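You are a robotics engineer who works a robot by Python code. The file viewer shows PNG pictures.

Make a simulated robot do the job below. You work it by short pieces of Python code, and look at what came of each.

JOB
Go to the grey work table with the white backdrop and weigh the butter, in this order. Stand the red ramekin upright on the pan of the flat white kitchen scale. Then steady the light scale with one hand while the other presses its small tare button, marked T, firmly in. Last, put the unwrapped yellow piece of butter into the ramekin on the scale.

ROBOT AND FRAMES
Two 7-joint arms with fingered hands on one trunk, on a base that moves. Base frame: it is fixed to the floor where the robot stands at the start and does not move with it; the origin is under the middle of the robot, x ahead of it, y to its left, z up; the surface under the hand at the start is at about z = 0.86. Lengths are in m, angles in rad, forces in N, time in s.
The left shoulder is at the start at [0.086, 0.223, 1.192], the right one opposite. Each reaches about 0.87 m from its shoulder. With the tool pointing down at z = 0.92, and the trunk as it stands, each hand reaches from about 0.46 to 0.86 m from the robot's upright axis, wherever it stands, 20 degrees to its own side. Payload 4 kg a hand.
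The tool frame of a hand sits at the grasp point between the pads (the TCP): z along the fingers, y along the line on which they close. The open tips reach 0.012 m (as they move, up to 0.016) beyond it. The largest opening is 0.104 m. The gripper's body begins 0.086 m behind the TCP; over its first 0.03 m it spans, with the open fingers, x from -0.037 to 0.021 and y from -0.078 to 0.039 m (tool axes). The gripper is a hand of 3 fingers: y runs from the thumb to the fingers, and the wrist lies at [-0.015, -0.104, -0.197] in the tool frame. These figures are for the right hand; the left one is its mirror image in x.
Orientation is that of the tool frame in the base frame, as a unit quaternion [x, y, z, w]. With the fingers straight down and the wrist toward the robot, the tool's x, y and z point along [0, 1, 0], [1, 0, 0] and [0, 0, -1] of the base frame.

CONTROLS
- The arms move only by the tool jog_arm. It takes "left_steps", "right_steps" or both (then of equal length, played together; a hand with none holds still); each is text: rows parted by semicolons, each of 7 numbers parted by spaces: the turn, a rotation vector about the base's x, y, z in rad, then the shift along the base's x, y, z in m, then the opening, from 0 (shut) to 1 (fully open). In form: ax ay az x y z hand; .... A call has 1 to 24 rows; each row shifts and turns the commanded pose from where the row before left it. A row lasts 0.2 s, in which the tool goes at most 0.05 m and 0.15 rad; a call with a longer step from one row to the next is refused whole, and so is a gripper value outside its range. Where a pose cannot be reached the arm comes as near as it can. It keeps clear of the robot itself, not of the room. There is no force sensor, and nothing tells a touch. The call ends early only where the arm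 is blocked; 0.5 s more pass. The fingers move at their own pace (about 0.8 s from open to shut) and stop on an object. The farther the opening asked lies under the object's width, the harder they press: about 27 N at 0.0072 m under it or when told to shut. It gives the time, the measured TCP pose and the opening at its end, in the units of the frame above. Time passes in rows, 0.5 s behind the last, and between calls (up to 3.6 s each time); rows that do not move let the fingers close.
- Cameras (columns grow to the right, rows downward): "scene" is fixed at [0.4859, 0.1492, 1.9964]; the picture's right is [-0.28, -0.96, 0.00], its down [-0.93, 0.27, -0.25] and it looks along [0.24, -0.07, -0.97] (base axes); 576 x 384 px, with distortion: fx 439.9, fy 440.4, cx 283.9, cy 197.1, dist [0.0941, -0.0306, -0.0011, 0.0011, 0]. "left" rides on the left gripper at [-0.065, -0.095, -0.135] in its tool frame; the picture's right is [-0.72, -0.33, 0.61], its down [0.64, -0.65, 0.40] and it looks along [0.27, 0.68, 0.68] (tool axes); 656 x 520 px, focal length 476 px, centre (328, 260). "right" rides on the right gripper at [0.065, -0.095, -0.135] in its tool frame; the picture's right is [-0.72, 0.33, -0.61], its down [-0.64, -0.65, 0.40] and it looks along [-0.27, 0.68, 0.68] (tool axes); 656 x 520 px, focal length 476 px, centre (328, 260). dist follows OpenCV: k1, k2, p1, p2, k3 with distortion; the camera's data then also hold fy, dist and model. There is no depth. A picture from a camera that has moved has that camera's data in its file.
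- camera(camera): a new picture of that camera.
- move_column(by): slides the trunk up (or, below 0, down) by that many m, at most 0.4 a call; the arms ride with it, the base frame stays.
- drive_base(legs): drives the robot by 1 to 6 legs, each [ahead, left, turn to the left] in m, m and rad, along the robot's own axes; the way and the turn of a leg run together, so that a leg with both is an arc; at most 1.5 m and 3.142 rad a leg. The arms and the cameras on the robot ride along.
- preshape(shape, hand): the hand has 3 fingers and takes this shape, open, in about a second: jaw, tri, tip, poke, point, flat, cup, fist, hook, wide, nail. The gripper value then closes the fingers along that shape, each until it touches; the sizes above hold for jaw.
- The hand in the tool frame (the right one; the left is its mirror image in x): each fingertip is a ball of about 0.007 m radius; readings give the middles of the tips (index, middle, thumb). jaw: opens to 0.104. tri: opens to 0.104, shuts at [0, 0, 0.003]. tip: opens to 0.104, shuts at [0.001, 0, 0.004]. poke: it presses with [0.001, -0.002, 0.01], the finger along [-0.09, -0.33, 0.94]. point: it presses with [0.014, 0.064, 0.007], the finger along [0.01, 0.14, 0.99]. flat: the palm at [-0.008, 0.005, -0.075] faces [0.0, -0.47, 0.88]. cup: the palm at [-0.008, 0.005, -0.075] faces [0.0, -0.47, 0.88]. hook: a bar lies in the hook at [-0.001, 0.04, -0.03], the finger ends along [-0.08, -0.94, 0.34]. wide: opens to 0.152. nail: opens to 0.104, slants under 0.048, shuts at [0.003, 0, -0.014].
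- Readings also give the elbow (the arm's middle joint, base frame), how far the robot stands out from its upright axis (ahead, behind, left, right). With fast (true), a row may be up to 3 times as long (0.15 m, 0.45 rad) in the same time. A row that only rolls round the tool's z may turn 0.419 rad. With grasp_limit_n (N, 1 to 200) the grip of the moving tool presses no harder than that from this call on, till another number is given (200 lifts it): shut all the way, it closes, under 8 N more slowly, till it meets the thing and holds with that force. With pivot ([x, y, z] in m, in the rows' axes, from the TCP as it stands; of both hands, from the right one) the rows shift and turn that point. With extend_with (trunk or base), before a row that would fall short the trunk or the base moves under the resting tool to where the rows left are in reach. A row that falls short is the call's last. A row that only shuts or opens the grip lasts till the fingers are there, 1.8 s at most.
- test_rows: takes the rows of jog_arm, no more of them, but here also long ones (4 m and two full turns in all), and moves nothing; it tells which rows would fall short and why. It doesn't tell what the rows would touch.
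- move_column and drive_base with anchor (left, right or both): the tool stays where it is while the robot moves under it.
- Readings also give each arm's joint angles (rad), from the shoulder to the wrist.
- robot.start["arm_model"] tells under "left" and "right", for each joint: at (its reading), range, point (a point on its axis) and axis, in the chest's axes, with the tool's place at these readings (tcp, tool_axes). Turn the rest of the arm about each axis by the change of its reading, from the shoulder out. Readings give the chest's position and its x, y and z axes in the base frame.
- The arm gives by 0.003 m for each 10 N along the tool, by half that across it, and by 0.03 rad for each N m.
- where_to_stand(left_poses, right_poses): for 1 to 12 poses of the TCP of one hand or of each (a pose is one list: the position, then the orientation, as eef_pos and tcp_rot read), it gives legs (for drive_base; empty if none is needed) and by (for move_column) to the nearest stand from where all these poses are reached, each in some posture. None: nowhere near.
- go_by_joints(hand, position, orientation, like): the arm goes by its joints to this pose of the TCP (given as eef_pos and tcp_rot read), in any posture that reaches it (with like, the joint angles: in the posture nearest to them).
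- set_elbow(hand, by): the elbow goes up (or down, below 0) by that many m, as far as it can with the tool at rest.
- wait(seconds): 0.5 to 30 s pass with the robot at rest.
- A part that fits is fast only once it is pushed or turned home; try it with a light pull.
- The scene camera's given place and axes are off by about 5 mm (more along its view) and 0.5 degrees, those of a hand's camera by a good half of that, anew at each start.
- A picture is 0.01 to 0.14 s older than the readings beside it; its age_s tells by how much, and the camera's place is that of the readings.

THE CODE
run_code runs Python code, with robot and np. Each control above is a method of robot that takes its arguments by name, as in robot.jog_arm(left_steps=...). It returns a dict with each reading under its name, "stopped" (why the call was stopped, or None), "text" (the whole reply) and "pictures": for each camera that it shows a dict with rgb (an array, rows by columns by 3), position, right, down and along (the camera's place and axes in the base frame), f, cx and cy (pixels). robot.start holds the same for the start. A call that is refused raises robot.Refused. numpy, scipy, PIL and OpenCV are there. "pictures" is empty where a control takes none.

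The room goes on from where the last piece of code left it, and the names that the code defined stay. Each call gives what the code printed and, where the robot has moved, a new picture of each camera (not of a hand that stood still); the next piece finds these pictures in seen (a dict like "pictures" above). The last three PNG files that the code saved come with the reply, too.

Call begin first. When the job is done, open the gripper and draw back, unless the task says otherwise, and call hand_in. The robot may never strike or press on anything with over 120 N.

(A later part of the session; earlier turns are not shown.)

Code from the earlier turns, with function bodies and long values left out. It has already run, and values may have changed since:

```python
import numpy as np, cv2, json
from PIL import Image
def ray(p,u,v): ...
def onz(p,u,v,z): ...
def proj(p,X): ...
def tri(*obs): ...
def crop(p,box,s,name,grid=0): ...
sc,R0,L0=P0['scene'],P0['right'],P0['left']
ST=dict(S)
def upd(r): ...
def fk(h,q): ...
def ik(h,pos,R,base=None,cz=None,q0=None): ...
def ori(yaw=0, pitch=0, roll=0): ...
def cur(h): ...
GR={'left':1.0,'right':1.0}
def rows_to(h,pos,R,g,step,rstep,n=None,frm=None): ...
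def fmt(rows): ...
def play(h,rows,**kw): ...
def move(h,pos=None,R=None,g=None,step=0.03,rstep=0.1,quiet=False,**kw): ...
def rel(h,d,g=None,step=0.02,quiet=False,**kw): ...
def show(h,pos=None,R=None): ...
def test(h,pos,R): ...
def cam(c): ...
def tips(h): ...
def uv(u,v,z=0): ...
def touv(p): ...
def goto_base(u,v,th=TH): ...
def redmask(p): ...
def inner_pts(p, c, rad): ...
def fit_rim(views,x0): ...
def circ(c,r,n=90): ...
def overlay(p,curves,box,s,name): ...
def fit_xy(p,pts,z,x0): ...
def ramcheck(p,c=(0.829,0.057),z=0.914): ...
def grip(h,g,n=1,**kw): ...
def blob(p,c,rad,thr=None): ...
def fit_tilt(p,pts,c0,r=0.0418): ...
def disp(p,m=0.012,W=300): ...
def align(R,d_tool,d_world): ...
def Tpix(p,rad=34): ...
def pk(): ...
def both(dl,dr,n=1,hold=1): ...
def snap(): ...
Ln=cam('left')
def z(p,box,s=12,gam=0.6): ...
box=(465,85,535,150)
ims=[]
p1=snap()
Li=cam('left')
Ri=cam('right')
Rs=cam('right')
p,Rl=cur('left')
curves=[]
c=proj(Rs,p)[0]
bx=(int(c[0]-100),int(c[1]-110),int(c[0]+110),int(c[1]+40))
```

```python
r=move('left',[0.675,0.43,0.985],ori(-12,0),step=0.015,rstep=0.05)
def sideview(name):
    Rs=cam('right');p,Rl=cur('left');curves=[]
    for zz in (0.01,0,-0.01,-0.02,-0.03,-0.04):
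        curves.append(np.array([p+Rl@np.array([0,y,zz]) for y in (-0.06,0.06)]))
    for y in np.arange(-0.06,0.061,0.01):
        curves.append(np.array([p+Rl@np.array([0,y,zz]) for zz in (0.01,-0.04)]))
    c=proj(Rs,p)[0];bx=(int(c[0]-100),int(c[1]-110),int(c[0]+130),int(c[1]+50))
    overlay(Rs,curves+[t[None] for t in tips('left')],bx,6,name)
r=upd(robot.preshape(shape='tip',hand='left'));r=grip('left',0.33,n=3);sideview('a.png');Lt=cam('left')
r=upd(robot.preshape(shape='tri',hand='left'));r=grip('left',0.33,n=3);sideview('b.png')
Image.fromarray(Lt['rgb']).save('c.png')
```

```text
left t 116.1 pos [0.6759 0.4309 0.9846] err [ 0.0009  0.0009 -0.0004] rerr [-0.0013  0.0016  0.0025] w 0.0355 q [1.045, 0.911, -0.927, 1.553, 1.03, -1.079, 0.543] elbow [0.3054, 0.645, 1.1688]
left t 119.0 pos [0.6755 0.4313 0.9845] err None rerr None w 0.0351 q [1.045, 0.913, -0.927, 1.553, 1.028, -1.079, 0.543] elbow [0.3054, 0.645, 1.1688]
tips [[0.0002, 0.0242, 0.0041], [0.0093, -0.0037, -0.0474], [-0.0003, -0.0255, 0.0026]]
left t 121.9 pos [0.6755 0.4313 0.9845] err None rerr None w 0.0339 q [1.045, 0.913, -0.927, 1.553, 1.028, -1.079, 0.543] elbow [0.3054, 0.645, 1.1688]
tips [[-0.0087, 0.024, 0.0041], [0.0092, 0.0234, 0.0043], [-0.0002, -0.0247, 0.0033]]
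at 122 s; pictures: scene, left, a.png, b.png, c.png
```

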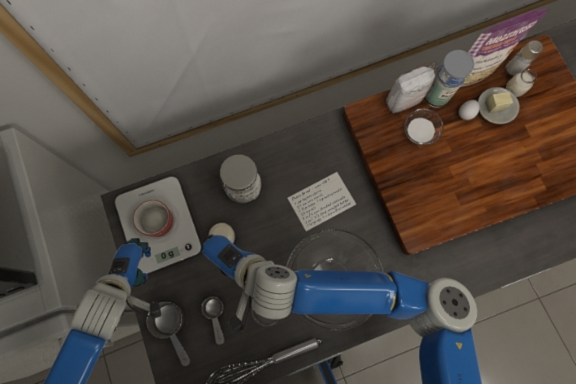

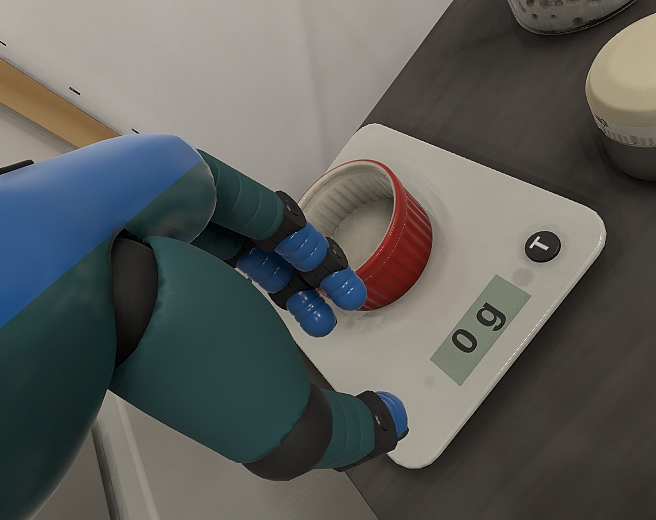

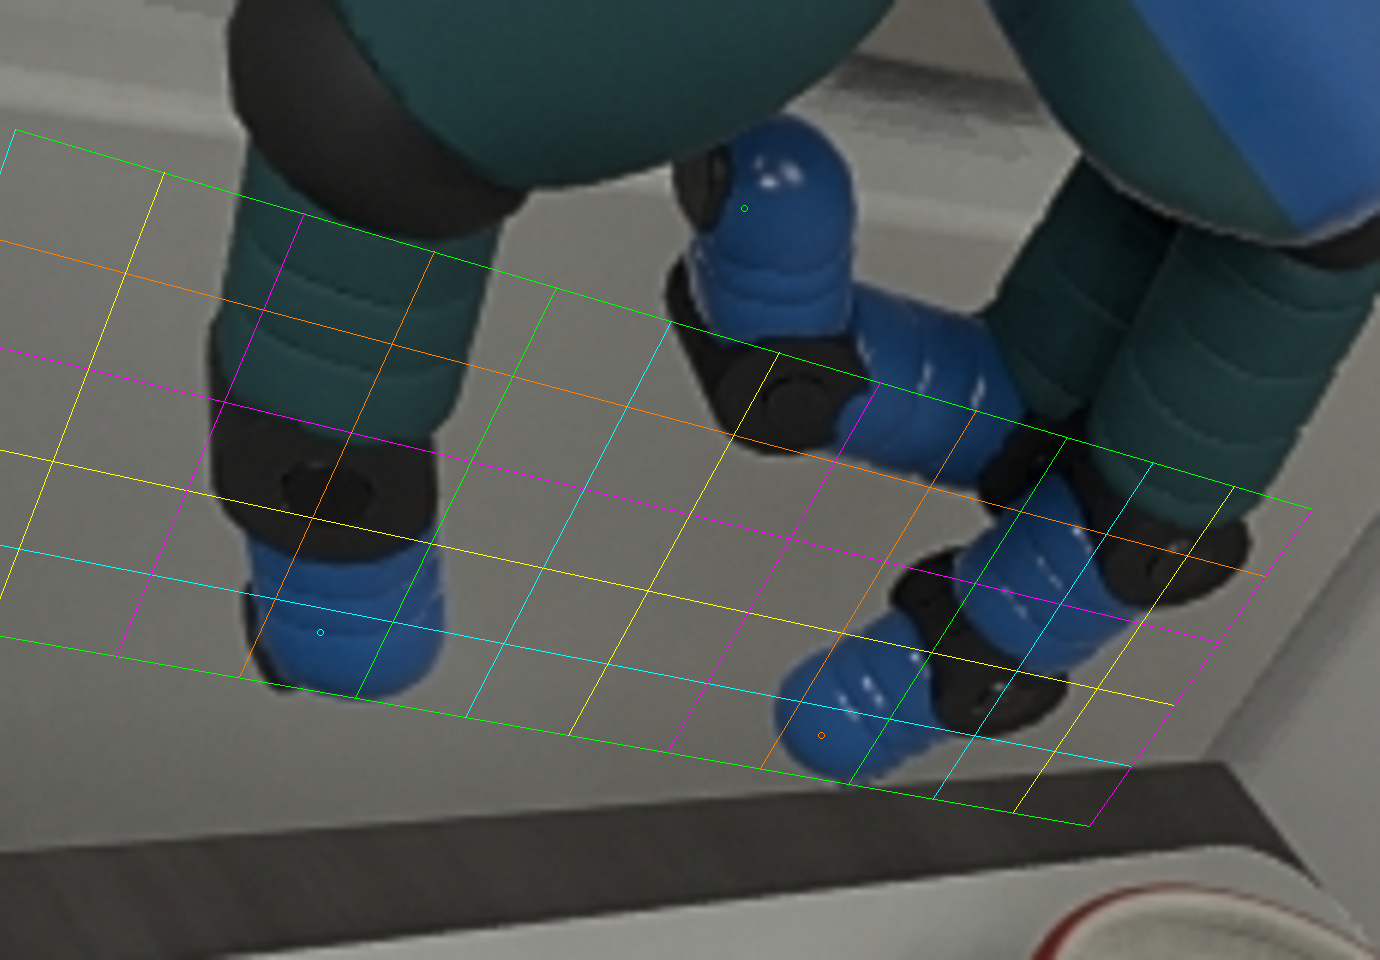

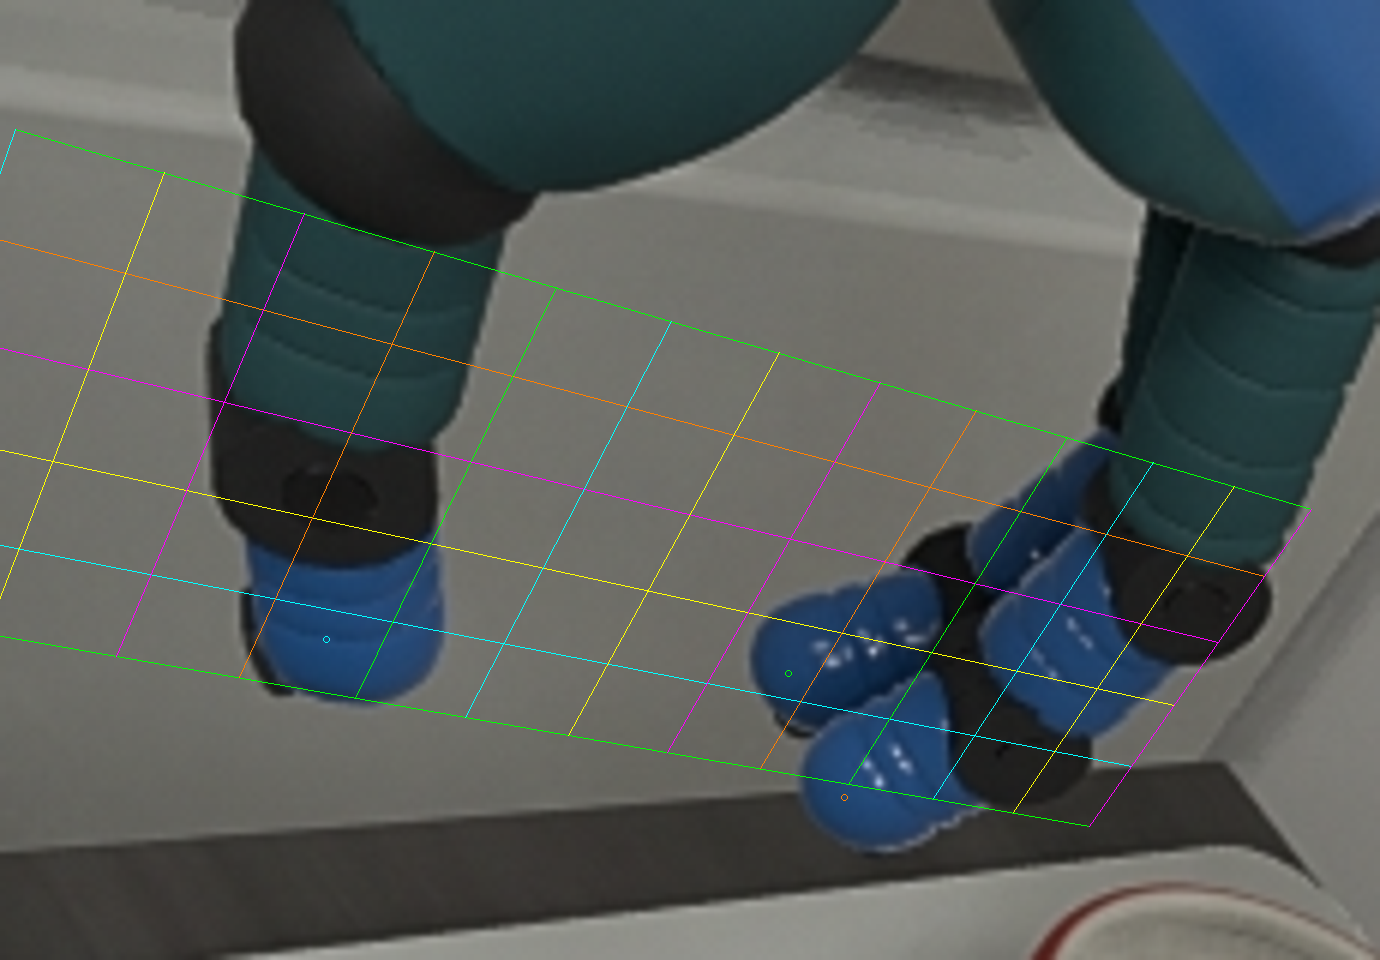

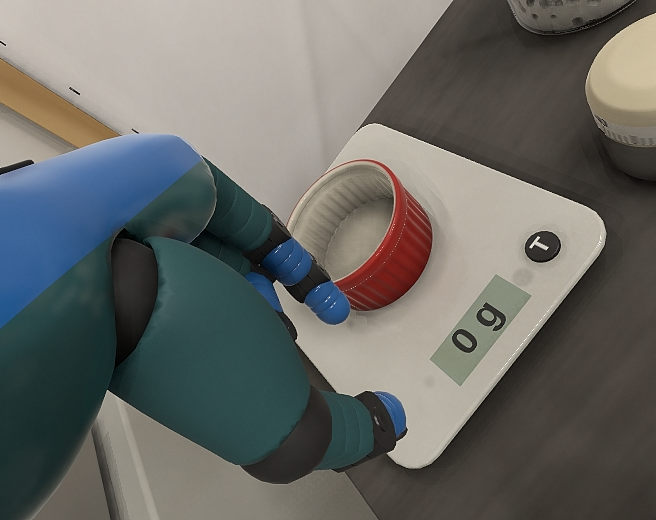

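```python
r=upd(robot.preshape(shape='tip',hand='left'));GR['left']=1.0
b=ST['robot x, y, heading'];bu,bv,_=touv([b[0],b[1],0])
r=move('right',uv(bu+0.56,bv-0.2,1.14),ori(-15,10),step=0.025,rstep=0.08)
r=move('left',uv(bu+0.58,bv+0.13,1.11),ori(5,5),g=0.6,step=0.02,rstep=0.06)
r=goto_base(0.02,-0.3)
r=upd(robot.wait(seconds=1.5))
Lj=cam('left');Rj=cam('right')
```

```text
right t 126.1 pos [0.5832 0.0529 1.1405] err [-0.0033 -0.      0.0005] rerr [ 0.0027 -0.0029 -0.0012] w 0.0002 q [1.079, 1.077, -0.658, 2.203, 0.813, -1.88, 1.379] elbow [0.3665, -0.2189, 1.203]
left t 128.6 pos [0.576  0.3831 1.1076] err [-0.0008 -0.0003 -0.0024] rerr [ 0.0004  0.0038 -0.0023] w 0.0633 q [1.164, 1.016, -0.84, 2.07, 0.916, -1.553, 1.164] elbow [0.302, 0.6611, 1.2146]
base [0.049, -0.2954, 0.103] uv [ 0.0223 -0.2986  0.    ] stands out [0.631, 0.345, 0.497, 0.531]
at 134 s; pictures: scene, right, left
```

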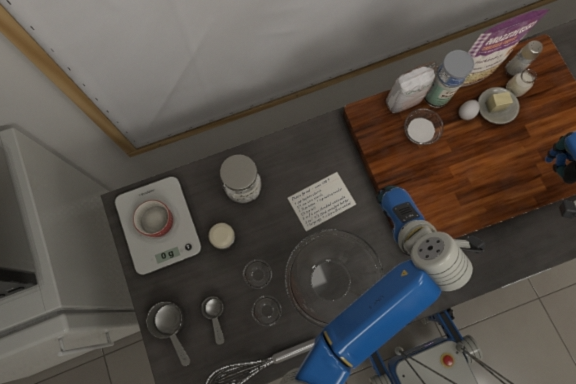

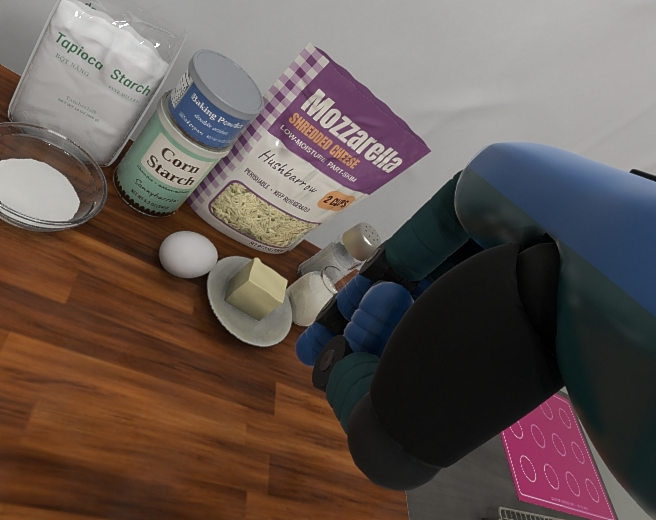

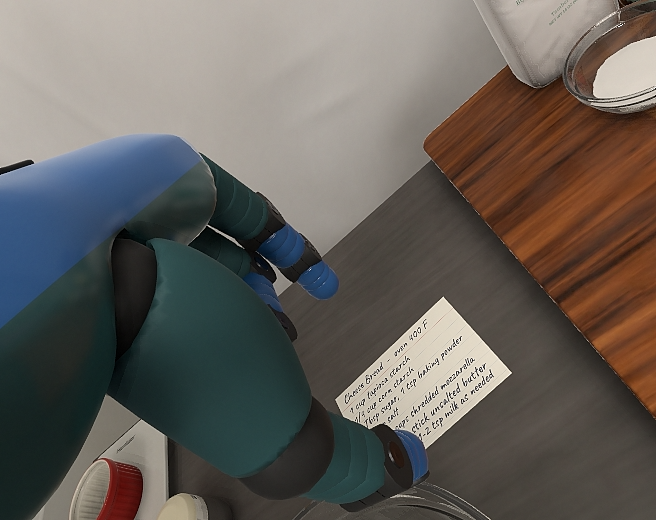

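```python
p,_=cur('right')
r=move('right',p+np.array([-0.02,-0.1,0]),ori(-65,15),step=0.025,rstep=0.1)
Rk=cam('right')
```

```text
right t 135.9 pos [ 0.6012 -0.5397  1.1403] err [-0.0006  0.0005 -0.0003] rerr [-0.0026 -0.0028 -0.0049] w 0.0002 q [1.775, 1.243, -1.588, 2.086, 1.22, -2.021, 2.295] elbow [0.3889, -0.6967, 1.3619]
at 136 s; pictures: scene, right
```

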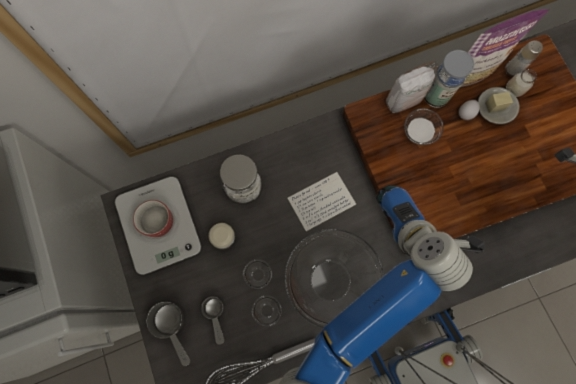

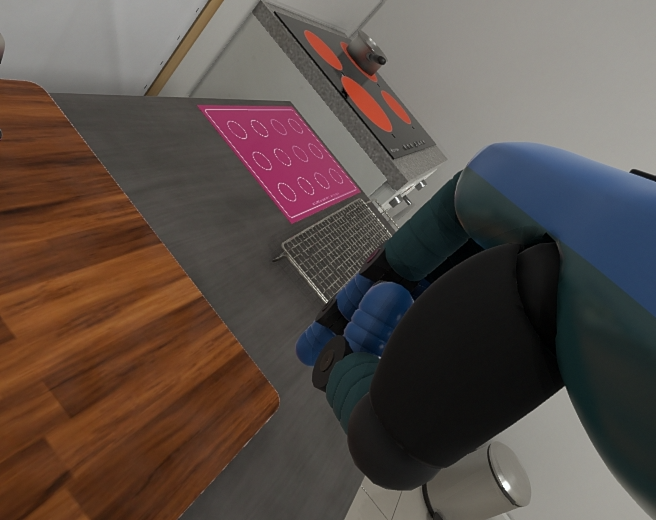

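```python
print('bin',touv(onz(Rk,432,510,0.0)),'table end',touv(onz(Rk,291,101,0.86)))
b=ST['robot x, y, heading'];bu,bv,_=touv([b[0],b[1],0])
r=move('right',uv(bu+0.56,bv-0.2,1.14),ori(25,10),step=0.025,rstep=0.1)
r=goto_base(0.025,-0.72)
r=upd(robot.wait(seconds=1.5));show('left');show('right')
Lk=cam('left');Rk2=cam('right')
```

```text
bin [-0.4609 -2.0812  0.    ] table end [ 0.9516 -1.5147  0.86  ]
right t 139.5 pos [ 0.6266 -0.4445  1.1405] err [ 0.0019 -0.0004  0.0005] rerr [ 0.0026 -0.0006  0.0104] w 0.0002 q [1.731, 1.581, -1.58, 2.173, 1.297, -0.771, 0.833] elbow [0.308, -0.7673, 1.3554]
base [0.0858, -0.707, 0.085] uv [ 0.0219 -0.7119  0.    ] stands out [0.631, 0.346, 0.506, 0.57]
left t 144.2 pos [ 0.6537 -0.5301  1.1079] err None rerr None w 0.0633 q [1.161, 1.012, -0.833, 2.07, 0.916, -1.56, 1.159] elbow [0.3809, -0.2495, 1.215]
right t 144.2 pos [ 0.6627 -0.8671  1.1402] err None rerr None w 0.0002 q [1.73, 1.583, -1.58, 2.175, 1.295, -0.775, 0.838] elbow [0.3419, -1.1853, 1.3551]
at 144 s; pictures: scene, right, left
```

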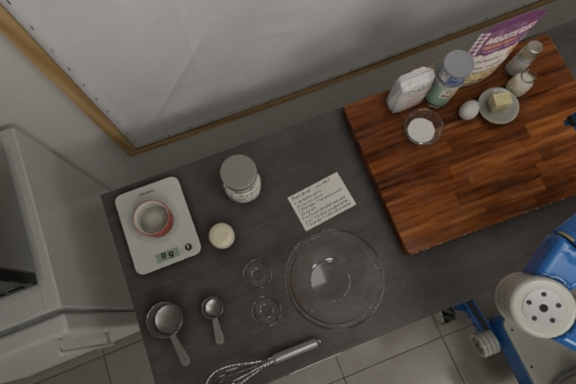

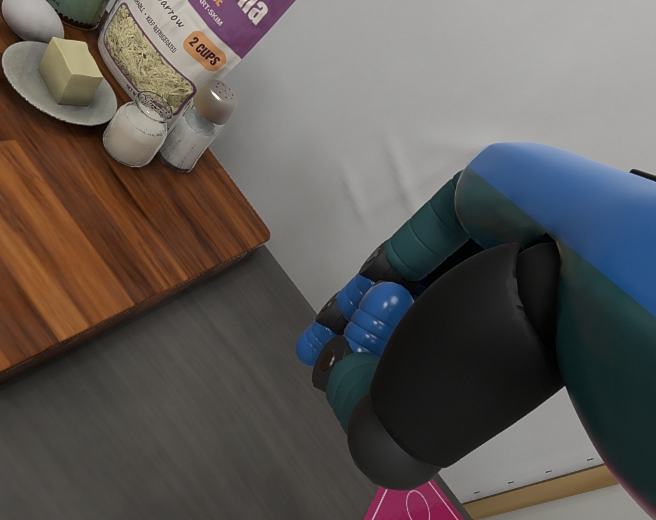

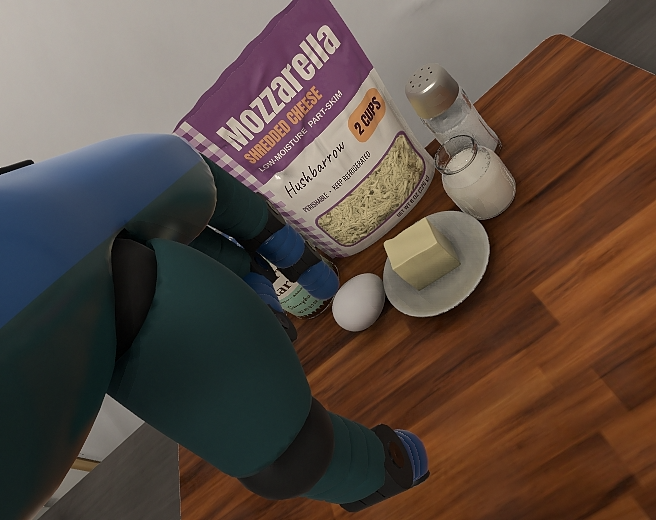

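```python
r=move('right',[0.72,-0.76,1.05],ori(45,12),step=0.02,rstep=0.08)
r=move('left',[0.755,-0.535,1.04],ori(8,10),step=0.02,rstep=0.06)
r=upd(robot.wait(seconds=0.5))
Lm=cam('left');Rm=cam('right')
BU=np.array([0.838,-0.535,0.92])
def around(p,X,h,s,name):
    c=proj(p,X)[0];bx=(int(c[0]-h),int(c[1]-h),int(c[0]+h),int(c[1]+h));crop(p,bx,s,name,10);return bx
print(around(Lk,BU,55,9,'a.png'),around(Lm,BU,80,6,'b.png'),around(Rm,BU,55,9,'c.png'))
```

```text
right t 146.4 pos [ 0.7196 -0.758   1.0502] err [-0.0004  0.002   0.0002] rerr [0.0014 0.0012 0.0033] w 0.0002 q [1.573, 1.19, -1.632, 1.857, 1.319, -0.459, 0.527] elbow [0.4422, -1.1162, 1.3136]
left t 148.2 pos [ 0.7548 -0.5345  1.0399] err [-0.0002  0.0005 -0.0001] rerr [ 0.0018  0.0072 -0.003 ] w 0.0633 q [1.126, 0.819, -0.953, 1.733, 0.644, -1.358, 1.134] elbow [0.4092, -0.2911, 1.174]
(375, 199, 485, 309) (367, 244, 527, 404) (160, 115, 270, 225)
at 149 s; pictures: scene, right, left, a.png, b.png, c.png
```

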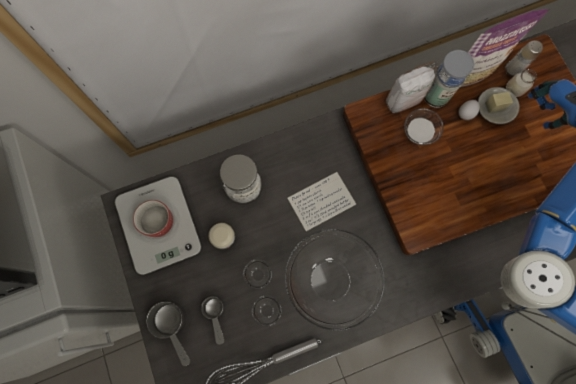

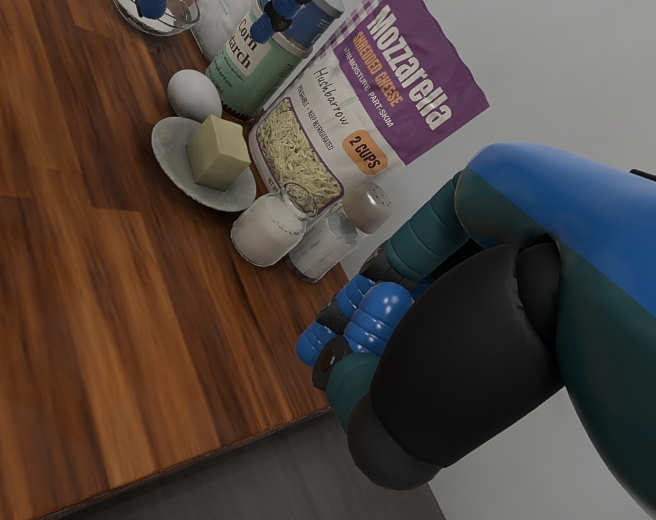

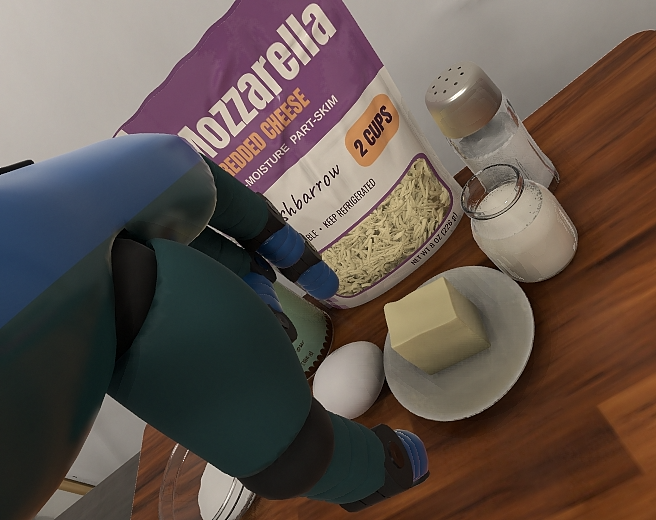

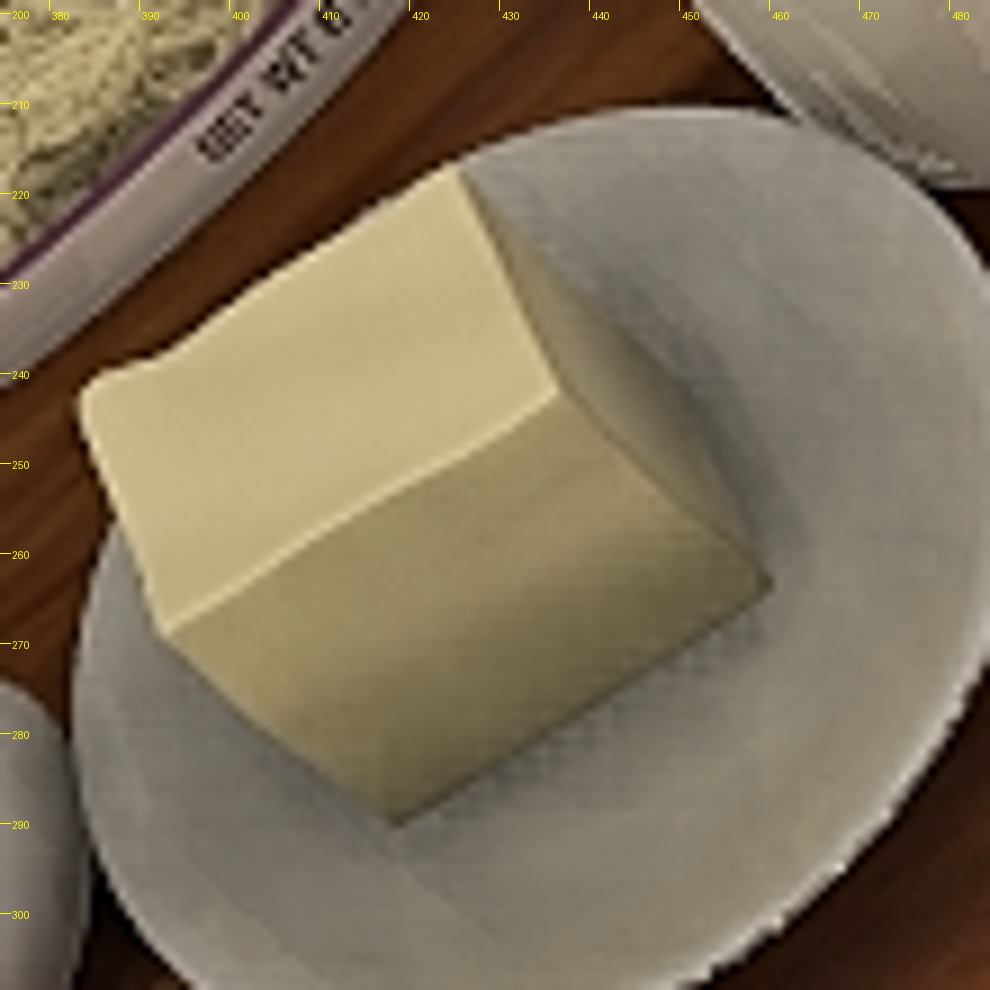

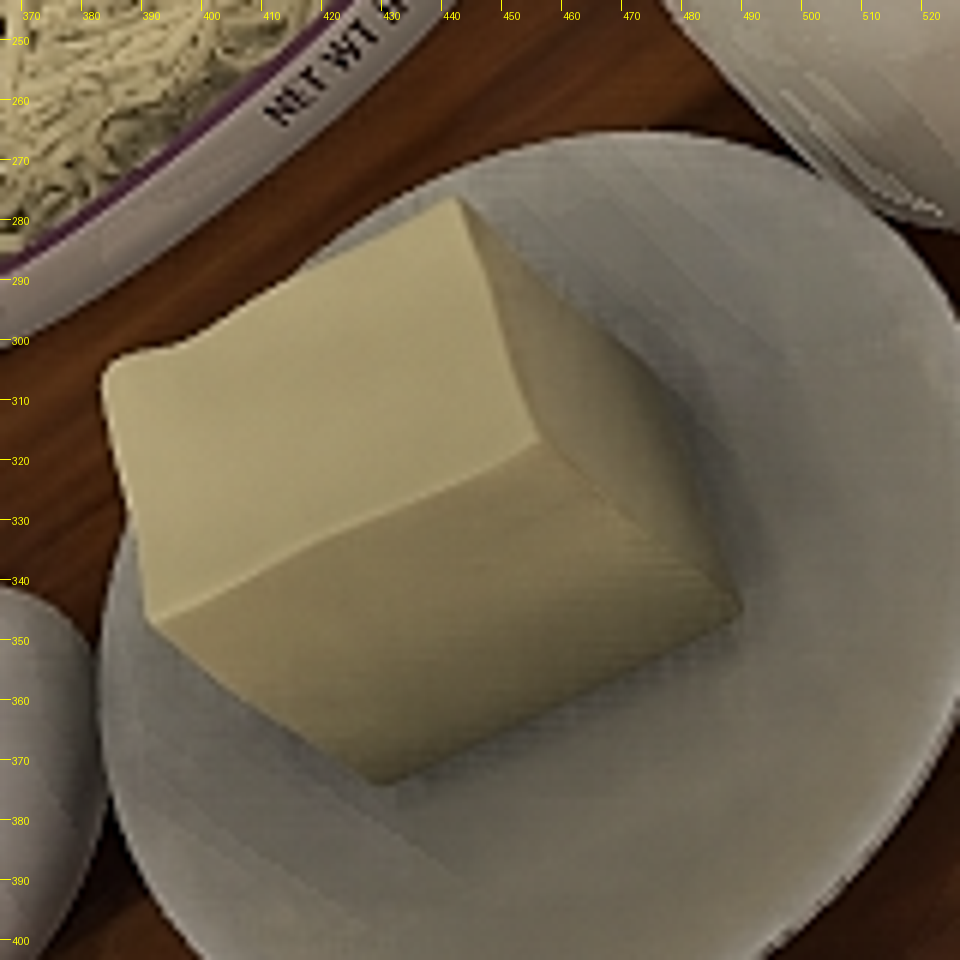

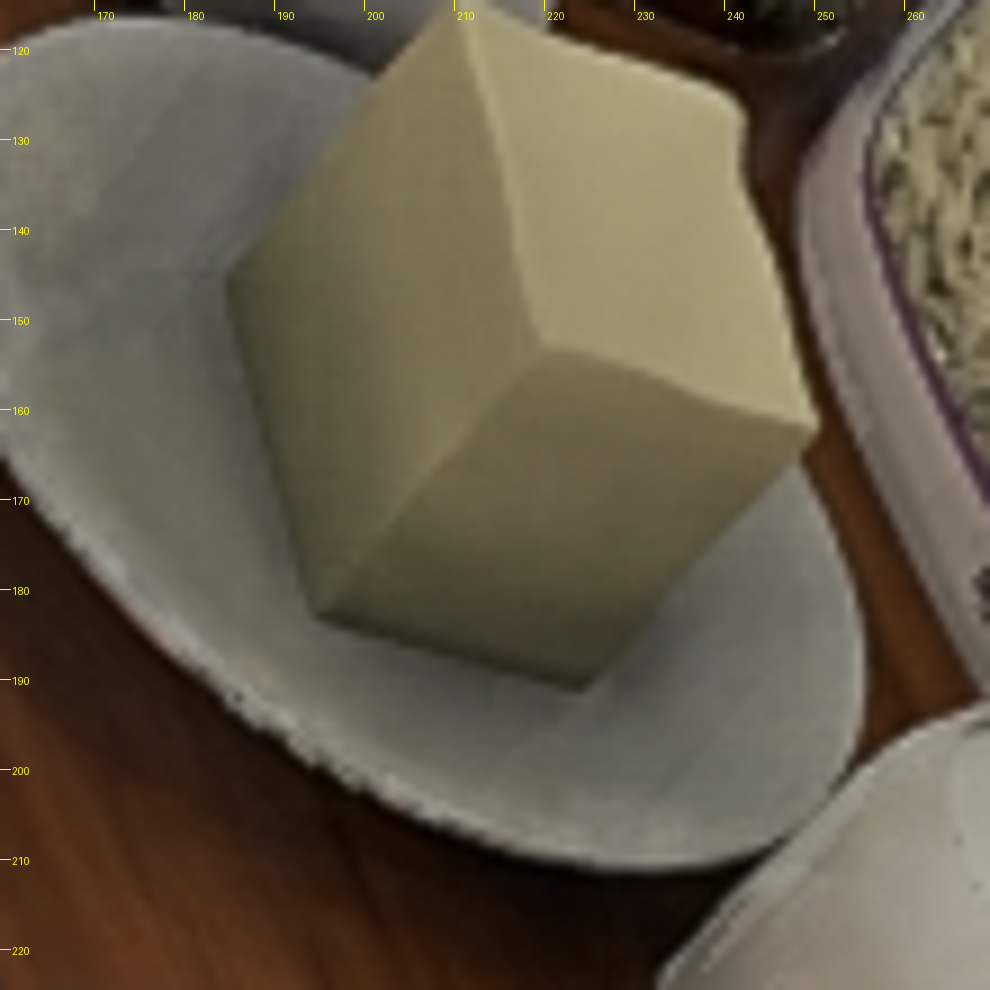

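```python
def px(b,s,x,y): return (b[0]+x/s-.5,b[1]+y/s-.5)
bk,bm,br=(375,199),(367,244),(160,115)
C={'TFL':[(160,635),(148,622),(462,-5)],'TFR':[(560,388),(540,438),(540,345)],'TBR':[(458,163),(457,197),(818,428)],'TBL':[(78,392),(102,366),(742,100)],'BFL':[(397,828),(383,786),(225,280)],'BFR':[(773,583),(744,606),(315,615)]}
BC={}
for k,(a,b_,c) in C.items():
    o=[(Lk,*px(bk,9,*a)),(Lm,*px(bm,6,*b_)),(Rm,*px(br,9,*c))]
    X,e=tri(*o);X2,e2=tri(*o[:2]);BC[k]=X;print(k,X,e,'left only',X2,e2)
for a,b_ in (('TFL','TFR'),('TBL','TBR'),('TFR','TBR'),('TFL','TBL'),('TFL','BFL'),('TFR','BFR')):
    d=BC[b_]-BC[a];print(a,b_,np.linalg.norm(d),np.degrees(np.arctan2(d[1],d[0])))
print('bag 2cups',tri((Lm,372,130),(Rm,365,152)),'bag TR',tri((Rm,490,105),(Rj,431,150)),'bottle mouth',tri((Lm,492,190),(Rm,298,200)),'egg',tri((Lm,349,379),(Rm,194,95)))
print('bag bottom',onz(Lm,400,280,0.895),'baking powder top',tri((Rj,225,83),(sc,458,63)))
```

```text
TFL [ 0.8167 -0.5102  0.9567] [0.0007 0.0011 0.0009] left only [ 0.82   -0.5084  0.9523] [0.0007 0.0007]
TFR [ 0.8123 -0.5524  0.9552] [0.0008 0.0011 0.0004] left only [ 0.8146 -0.5517  0.9522] [0.0009 0.0009]
TBR [ 0.841  -0.555   0.9569] [0.0005 0.0009 0.0007] left only [ 0.8429 -0.5545  0.9545] [0.0006 0.0006]
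TBL [ 0.8467 -0.5137  0.9586] [0.0007 0.0011 0.0009] left only [ 0.8527 -0.5112  0.9521] [0.0006 0.0006]
BFL [ 0.815  -0.5108  0.9171] [0.001  0.0013 0.0008] left only [ 0.8196 -0.5085  0.9104] [0.0009 0.0009]
BFR [ 0.8117 -0.5532  0.918 ] [0.0008 0.0009 0.0005] left only [ 0.8145 -0.5524  0.9139] [0.0007 0.0007]
TFL TFR 0.04245950428174373 -95.97486258514522
TBL TBR 0.04175333653752775 -97.9211631276969
TFR TBR 0.028888093688074983 -5.251646067601341
TFL TBL 0.030314317527624698 -6.683166234216243
TFL BFL 0.03967584425568331 -161.21592107437937
TFR BFR 0.03725211130426651 -122.58354451937713
bag 2cups (array([ 0.9235, -0.5684,  1.0152]), array([0.0004, 0.0004])) bag TR (array([ 0.95  , -0.598 ,  1.1165]), array([0., 0.])) bottle mouth (array([ 0.8562, -0.6052,  0.9754]), array([0.0003, 0.0003])) egg (array([ 0.8253, -0.4671,  0.9398]), array([0.0001, 0.0001]))
bag bottom [ 0.9213 -0.5034  0.895 ] baking powder top (array([ 0.9106, -0.3961,  1.057 ]), array([0.0011, 0.0011]))
at 149 s; pictures: none, as the robot has not moved
```

```python
Rb=ori(-6.5,5)
BG=np.array([0.830,-0.533,0.948])
print(ik('left',BG+[0,0,0.04],Rb)[:2])
r=move('left',BG+[-0.01,0,0.075],Rb,g=0.54,step=0.012,rstep=0.05)
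r=move('left',BG+[0,0,0.035],Rb,step=0.01)
r=upd(robot.wait(seconds=0.5));show('left');print(tips('left'))
Ln=cam('left');Rn=cam('right')
top=np.array([BC[k] for k in ('TFL','TFR','TBR','TBL','TFL')])
c=proj(Rn,BG)[0];overlay(Rn,[top,tips('left')[0:1],tips('left')[2:3]],(int(c[0]-90),int(c[1]-130),int(c[0]+110),int(c[1]+70)),5,'a.png')
overlay(Ln,[top,tips('left')[0:1],tips('left')[2:3]],(270,250,510,510),4,'b.png')
```

```text
(array([ 1.1595,  0.6411, -0.9548,  1.1953,  0.8711, -1.0056,  0.6015]), np.float64(6.015091376938827e-07))
left t 151.1 pos [ 0.8211 -0.532   1.0207] err [ 0.0011  0.001  -0.0023] rerr [-0.0011 -0.0062  0.0016] w 0.056 q [1.192, 0.719, -0.967, 1.328, 0.897, -1.07, 0.667] elbow [0.4343, -0.3226, 1.1829]
left t 152.5 pos [ 0.8309 -0.5313  0.9814] err [ 0.0009  0.0017 -0.0016] rerr [0.0038 0.0063 0.0017] w 0.056 q [1.159, 0.665, -0.984, 1.241, 0.869, -1.005, 0.641] elbow [0.4354, -0.3358, 1.1658]
left t 153.0 pos [ 0.831  -0.5312  0.9813] err None rerr None w 0.056 q [1.159, 0.665, -0.984, 1.241, 0.869, -1.005, 0.641] elbow [0.4354, -0.3358, 1.1658]
[[ 0.8653 -0.5352  0.9797]
 [ 0.8246 -0.5213  1.0274]
 [ 0.7958 -0.5272  0.9754]]
at 153 s; pictures: scene, left, a.png, b.png
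```

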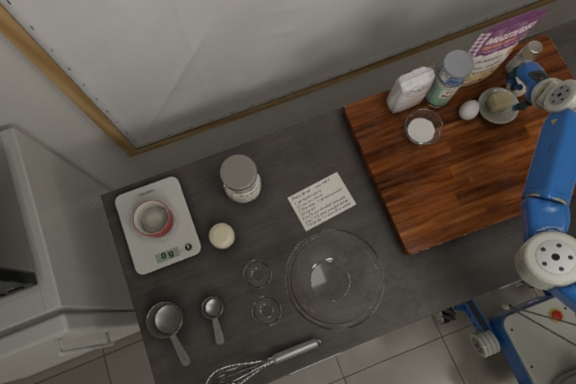

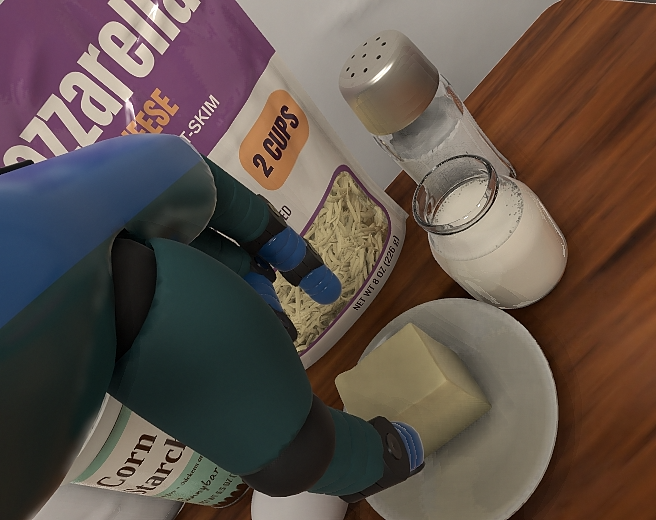

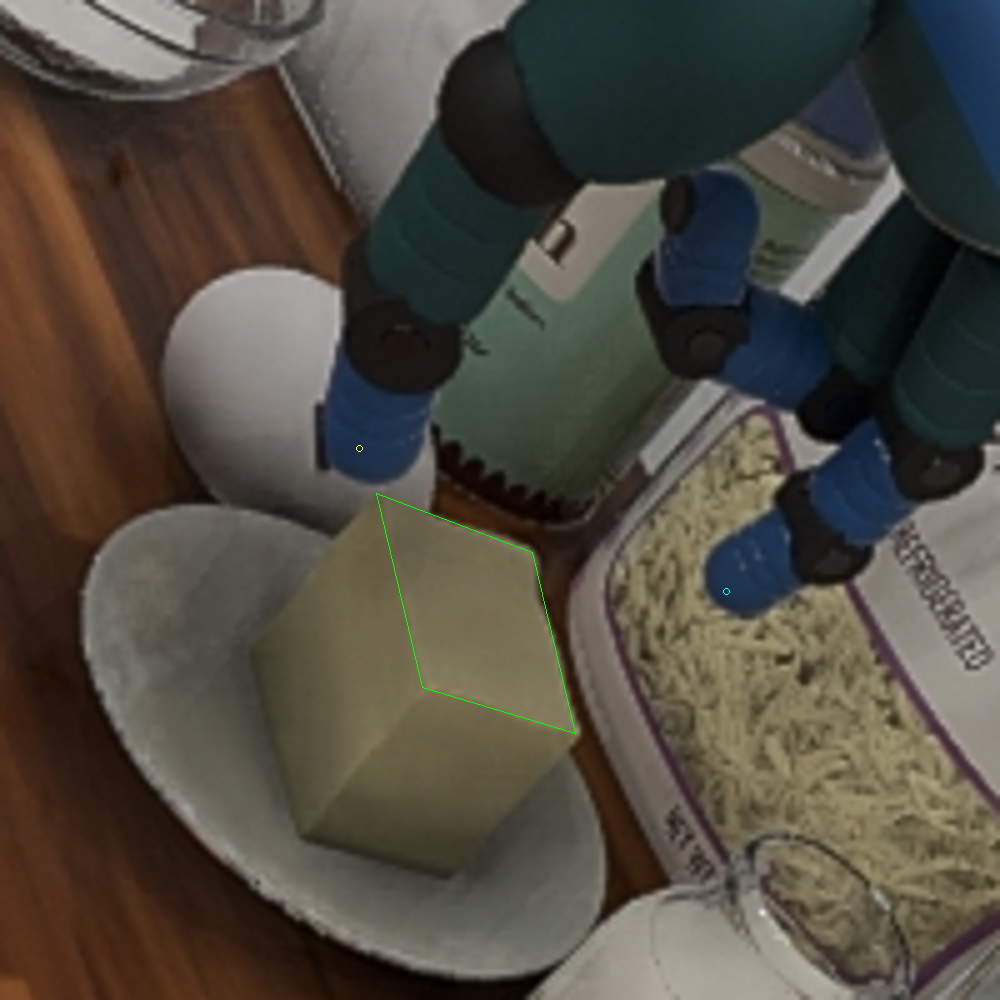

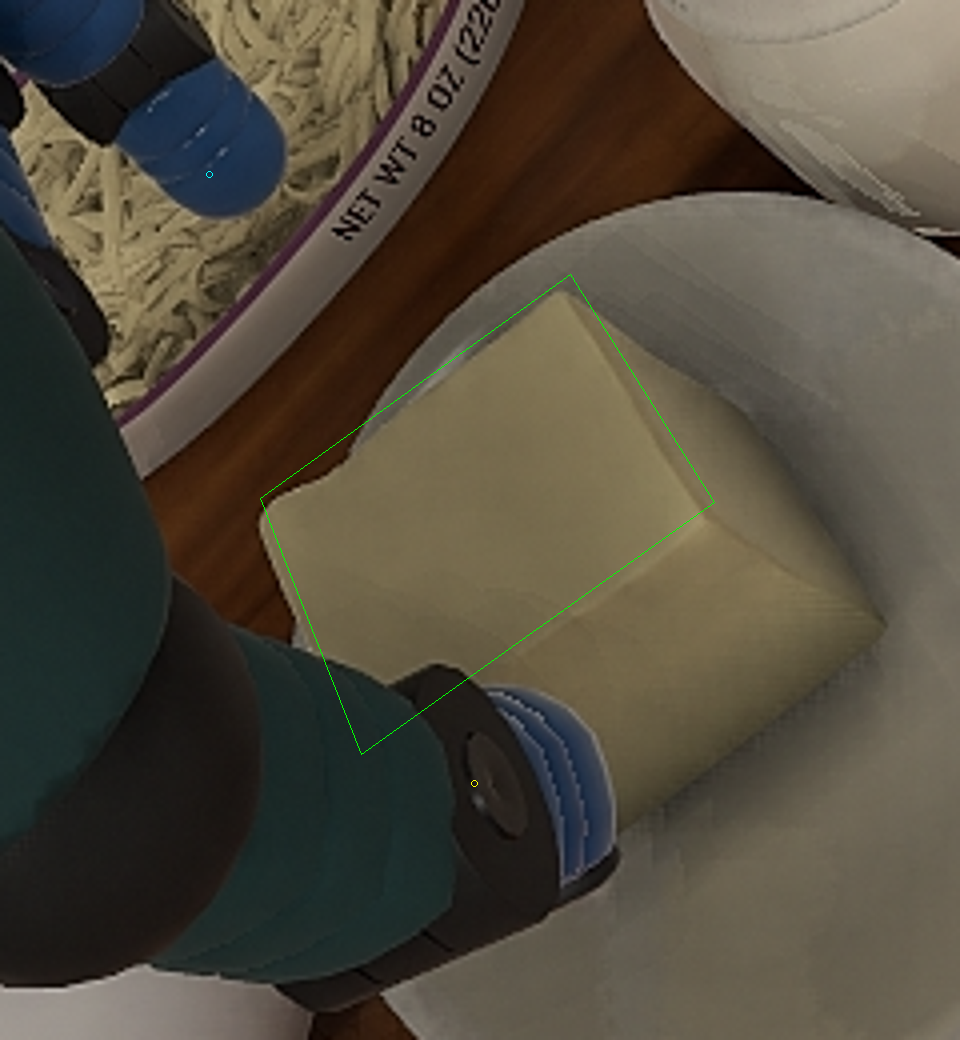

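```python
c=proj(Rn,BG)[0];brn=(int(c[0]-90),int(c[1]-130));bln=(270,250)
def t2(a,b_): return tri((Rn,*px(brn,5,*a)),(Ln,*px(bln,4,*b_)))
I,e=t2((750,573),(222,152));print('index',I,e)
Th,e=t2((375,432),(522,780));print('thumb',Th,e)
A1,e=t2((422,688),(700,522));print('TFR',A1,e)
A2,e=t2((577,733),(562,290));print('TBR',A2,e)
A3,e=t2((530,545),(260,518));print('TBL',A3,e)
cen=(A1+A3)/2;mid=(I+Th)/2;print('centre',cen,'mid',mid,'diff',cen-mid)
```

```text
index [ 0.8594 -0.5407  0.9878] [0.0014 0.0014]
thumb [ 0.7893 -0.5348  0.9843] [0.0009 0.0009]
TFR [ 0.8138 -0.5499  0.953 ] [0.0006 0.0006]
TBR [ 0.8423 -0.5532  0.9555] [0.0007 0.0007]
TBL [ 0.8451 -0.513   0.9592] [0.0007 0.0007]
centre [ 0.8294 -0.5315  0.9561] mid [ 0.8243 -0.5377  0.986 ] diff [ 0.0051  0.0063 -0.0299]
at 153 s; pictures: none, as the robot has not moved
```

```python
r=rel('left',[0.002,0.003,0])
r=upd(robot.move_column(by=-0.027));r=upd(robot.wait(seconds=0.5));show('left');print(tips('left'))
Ln=cam('left');Rn=cam('right')
c=proj(Rn,BG)[0];brn=(int(c[0]-80),int(c[1]-90));crop(Rn,(brn[0],brn[1],brn[0]+160,brn[1]+160),6,'a.png')
bln=(270,250);crop(Ln,(270,250,510,510),4,'b.png')
```

```text
left t 153.5 pos [ 0.8336 -0.5301  0.9831] err None rerr None w 0.056 q [1.161, 0.665, -0.983, 1.229, 0.876, -1.002, 0.628] elbow [0.4358, -0.3366, 1.1671]
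left t 155.1 pos [ 0.833  -0.5287  0.9552] err None rerr None w 0.056 q [1.175, 0.672, -1.002, 1.23, 0.89, -0.995, 0.637] elbow [0.4363, -0.3347, 1.1405]
[[ 0.8673 -0.5327  0.9536]
 [ 0.8266 -0.5188  1.0013]
 [ 0.7978 -0.5247  0.9493]]
at 155 s; pictures: scene, right, left, a.png, b.png
```

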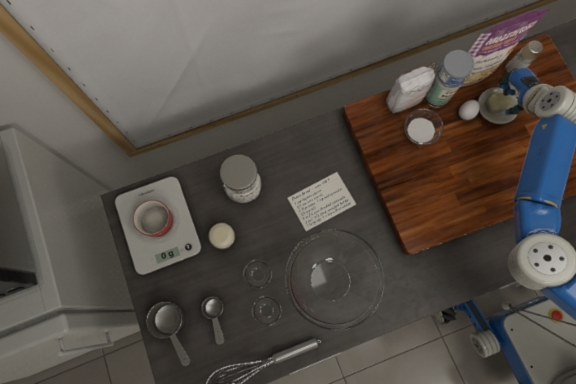

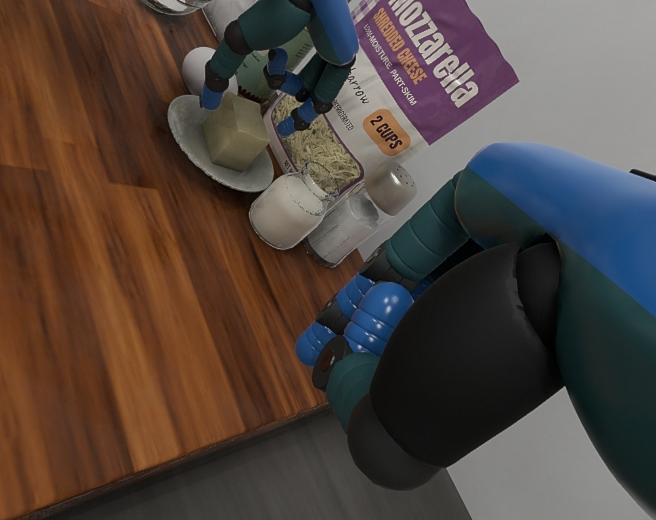

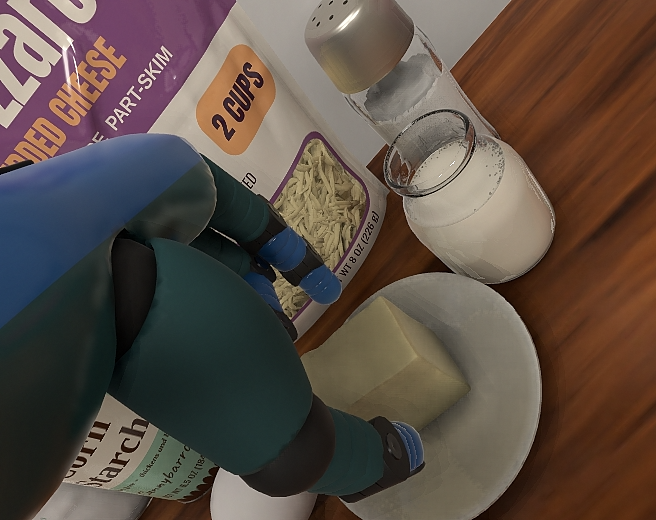

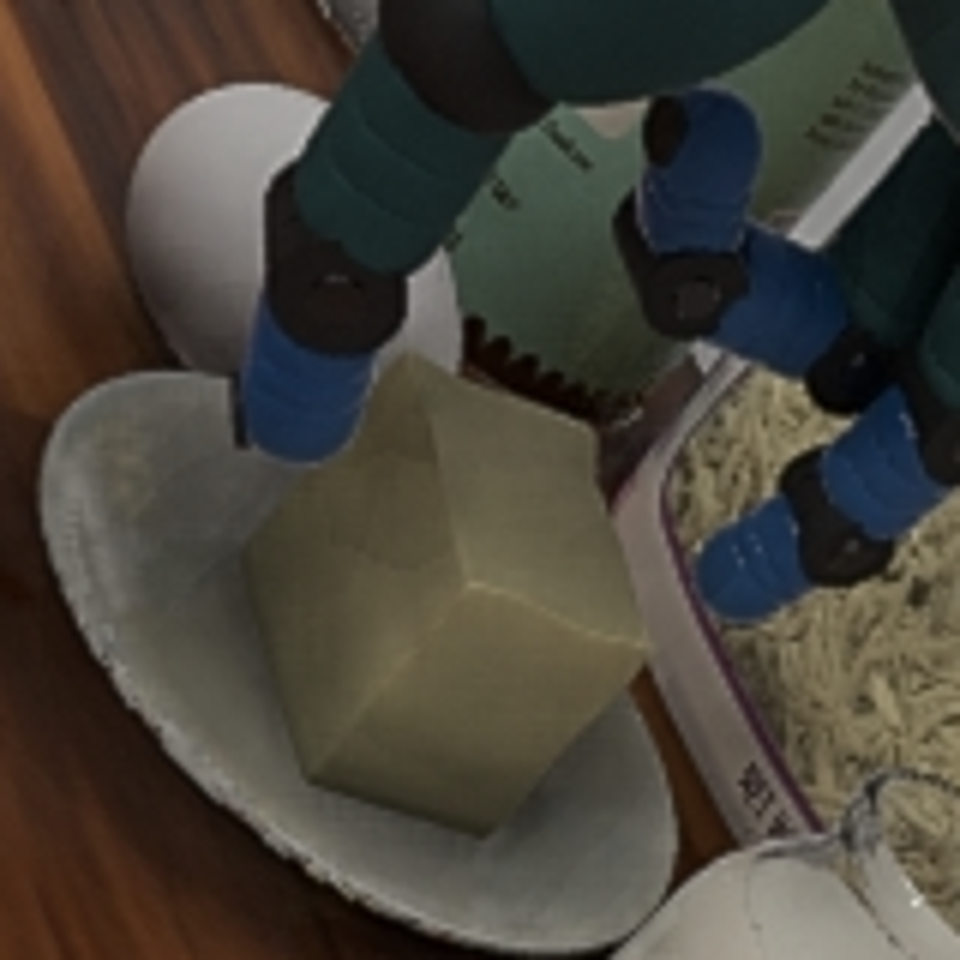

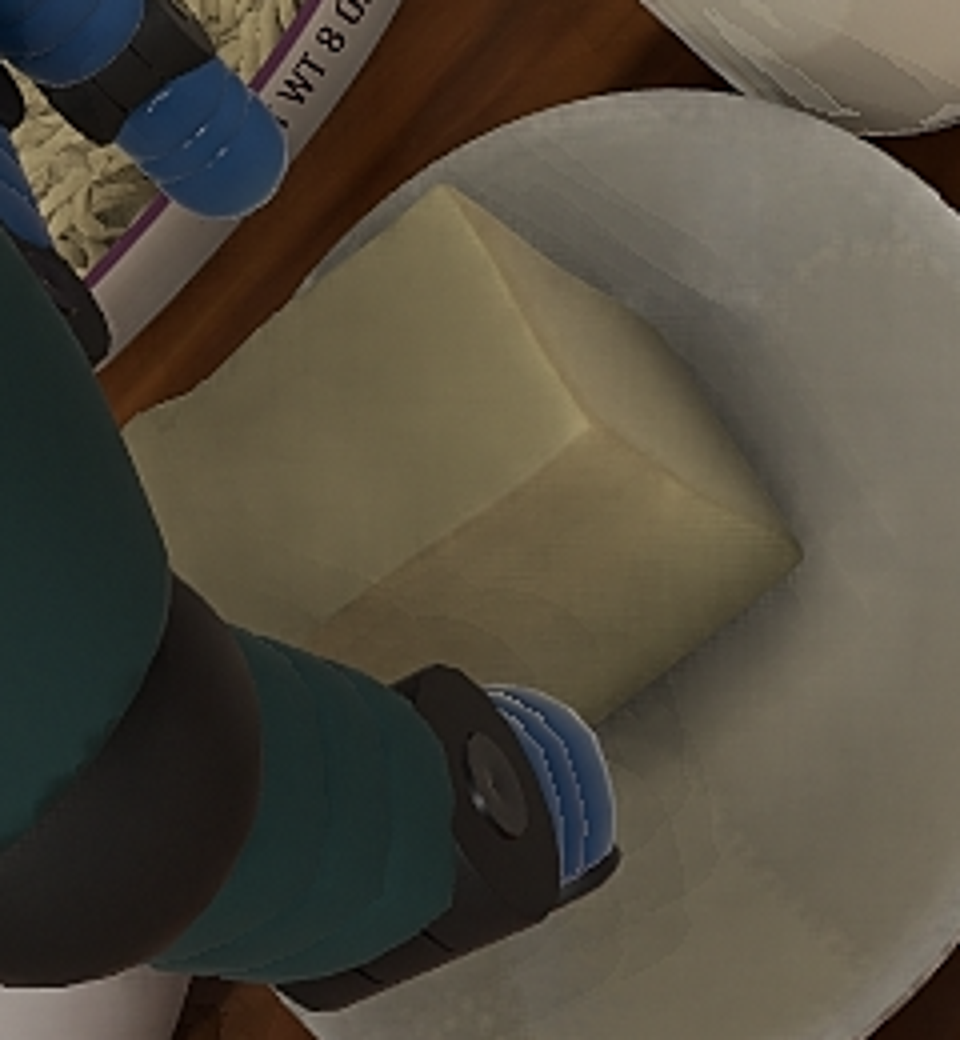

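```python
def t2(a,b_): return tri((Rn,*px(brn,6,*a)),(Ln,*px(bln,4,*b_)))
I,e=t2((745,570),(222,152));print('index',I,e)
Th,e=t2((303,405),(522,780));print('thumb',Th,e)
A1,e=t2((466,586),(590,425));print('TFR',A1,e)
A2,e=t2((648,645),(443,182));print('TBR',A2,e)
A3,e=t2((594,424),(118,428));print('TBL',A3,e)
A4,e=t2((308,778),(805,555));print('BFR',A4,e)
cen=(A1+A3)/2;mid=(I+Th)/2;print('centre',cen,'mid',mid,'diff',cen-mid)
print('left-only TFR',tri((Lk,*px(bk,9,560,388)),(Lm,*px(bm,6,540,438)),(Ln,*px(bln,4,590,425))))
print('left-only TBR',tri((Lk,*px(bk,9,458,163)),(Lm,*px(bm,6,457,197)),(Ln,*px(bln,4,443,182))))
print('left-only TBL',tri((Lk,*px(bk,9,78,392)),(Lm,*px(bm,6,102,366)),(Ln,*px(bln,4,118,428))))
```

```text
index [ 0.8605 -0.5393  0.9623] [0.0022 0.0022]
thumb [ 0.7908 -0.5339  0.9591] [0.0019 0.0019]
TFR [ 0.8125 -0.5521  0.9545] [0.0018 0.0018]
TBR [ 0.8412 -0.5544  0.9564] [0.0016 0.0016]
TBL [ 0.8452 -0.515   0.9599] [0.0018 0.0018]
BFR [ 0.8119 -0.5529  0.9178] [0.002 0.002]
centre [ 0.8288 -0.5335  0.9572] mid [ 0.8257 -0.5366  0.9607] diff [ 0.0032  0.003  -0.0035]
left-only TFR (array([ 0.8077, -0.5533,  0.9596]), array([0.0011, 0.0013, 0.0009]))
left-only TBR (array([ 0.8396, -0.5548,  0.9571]), array([0.0009, 0.0008, 0.0011]))
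left-only TBL (array([ 0.8486, -0.5125,  0.9555]), array([0.001 , 0.0007, 0.0011]))
at 155 s; pictures: none, as the robot has not moved
```

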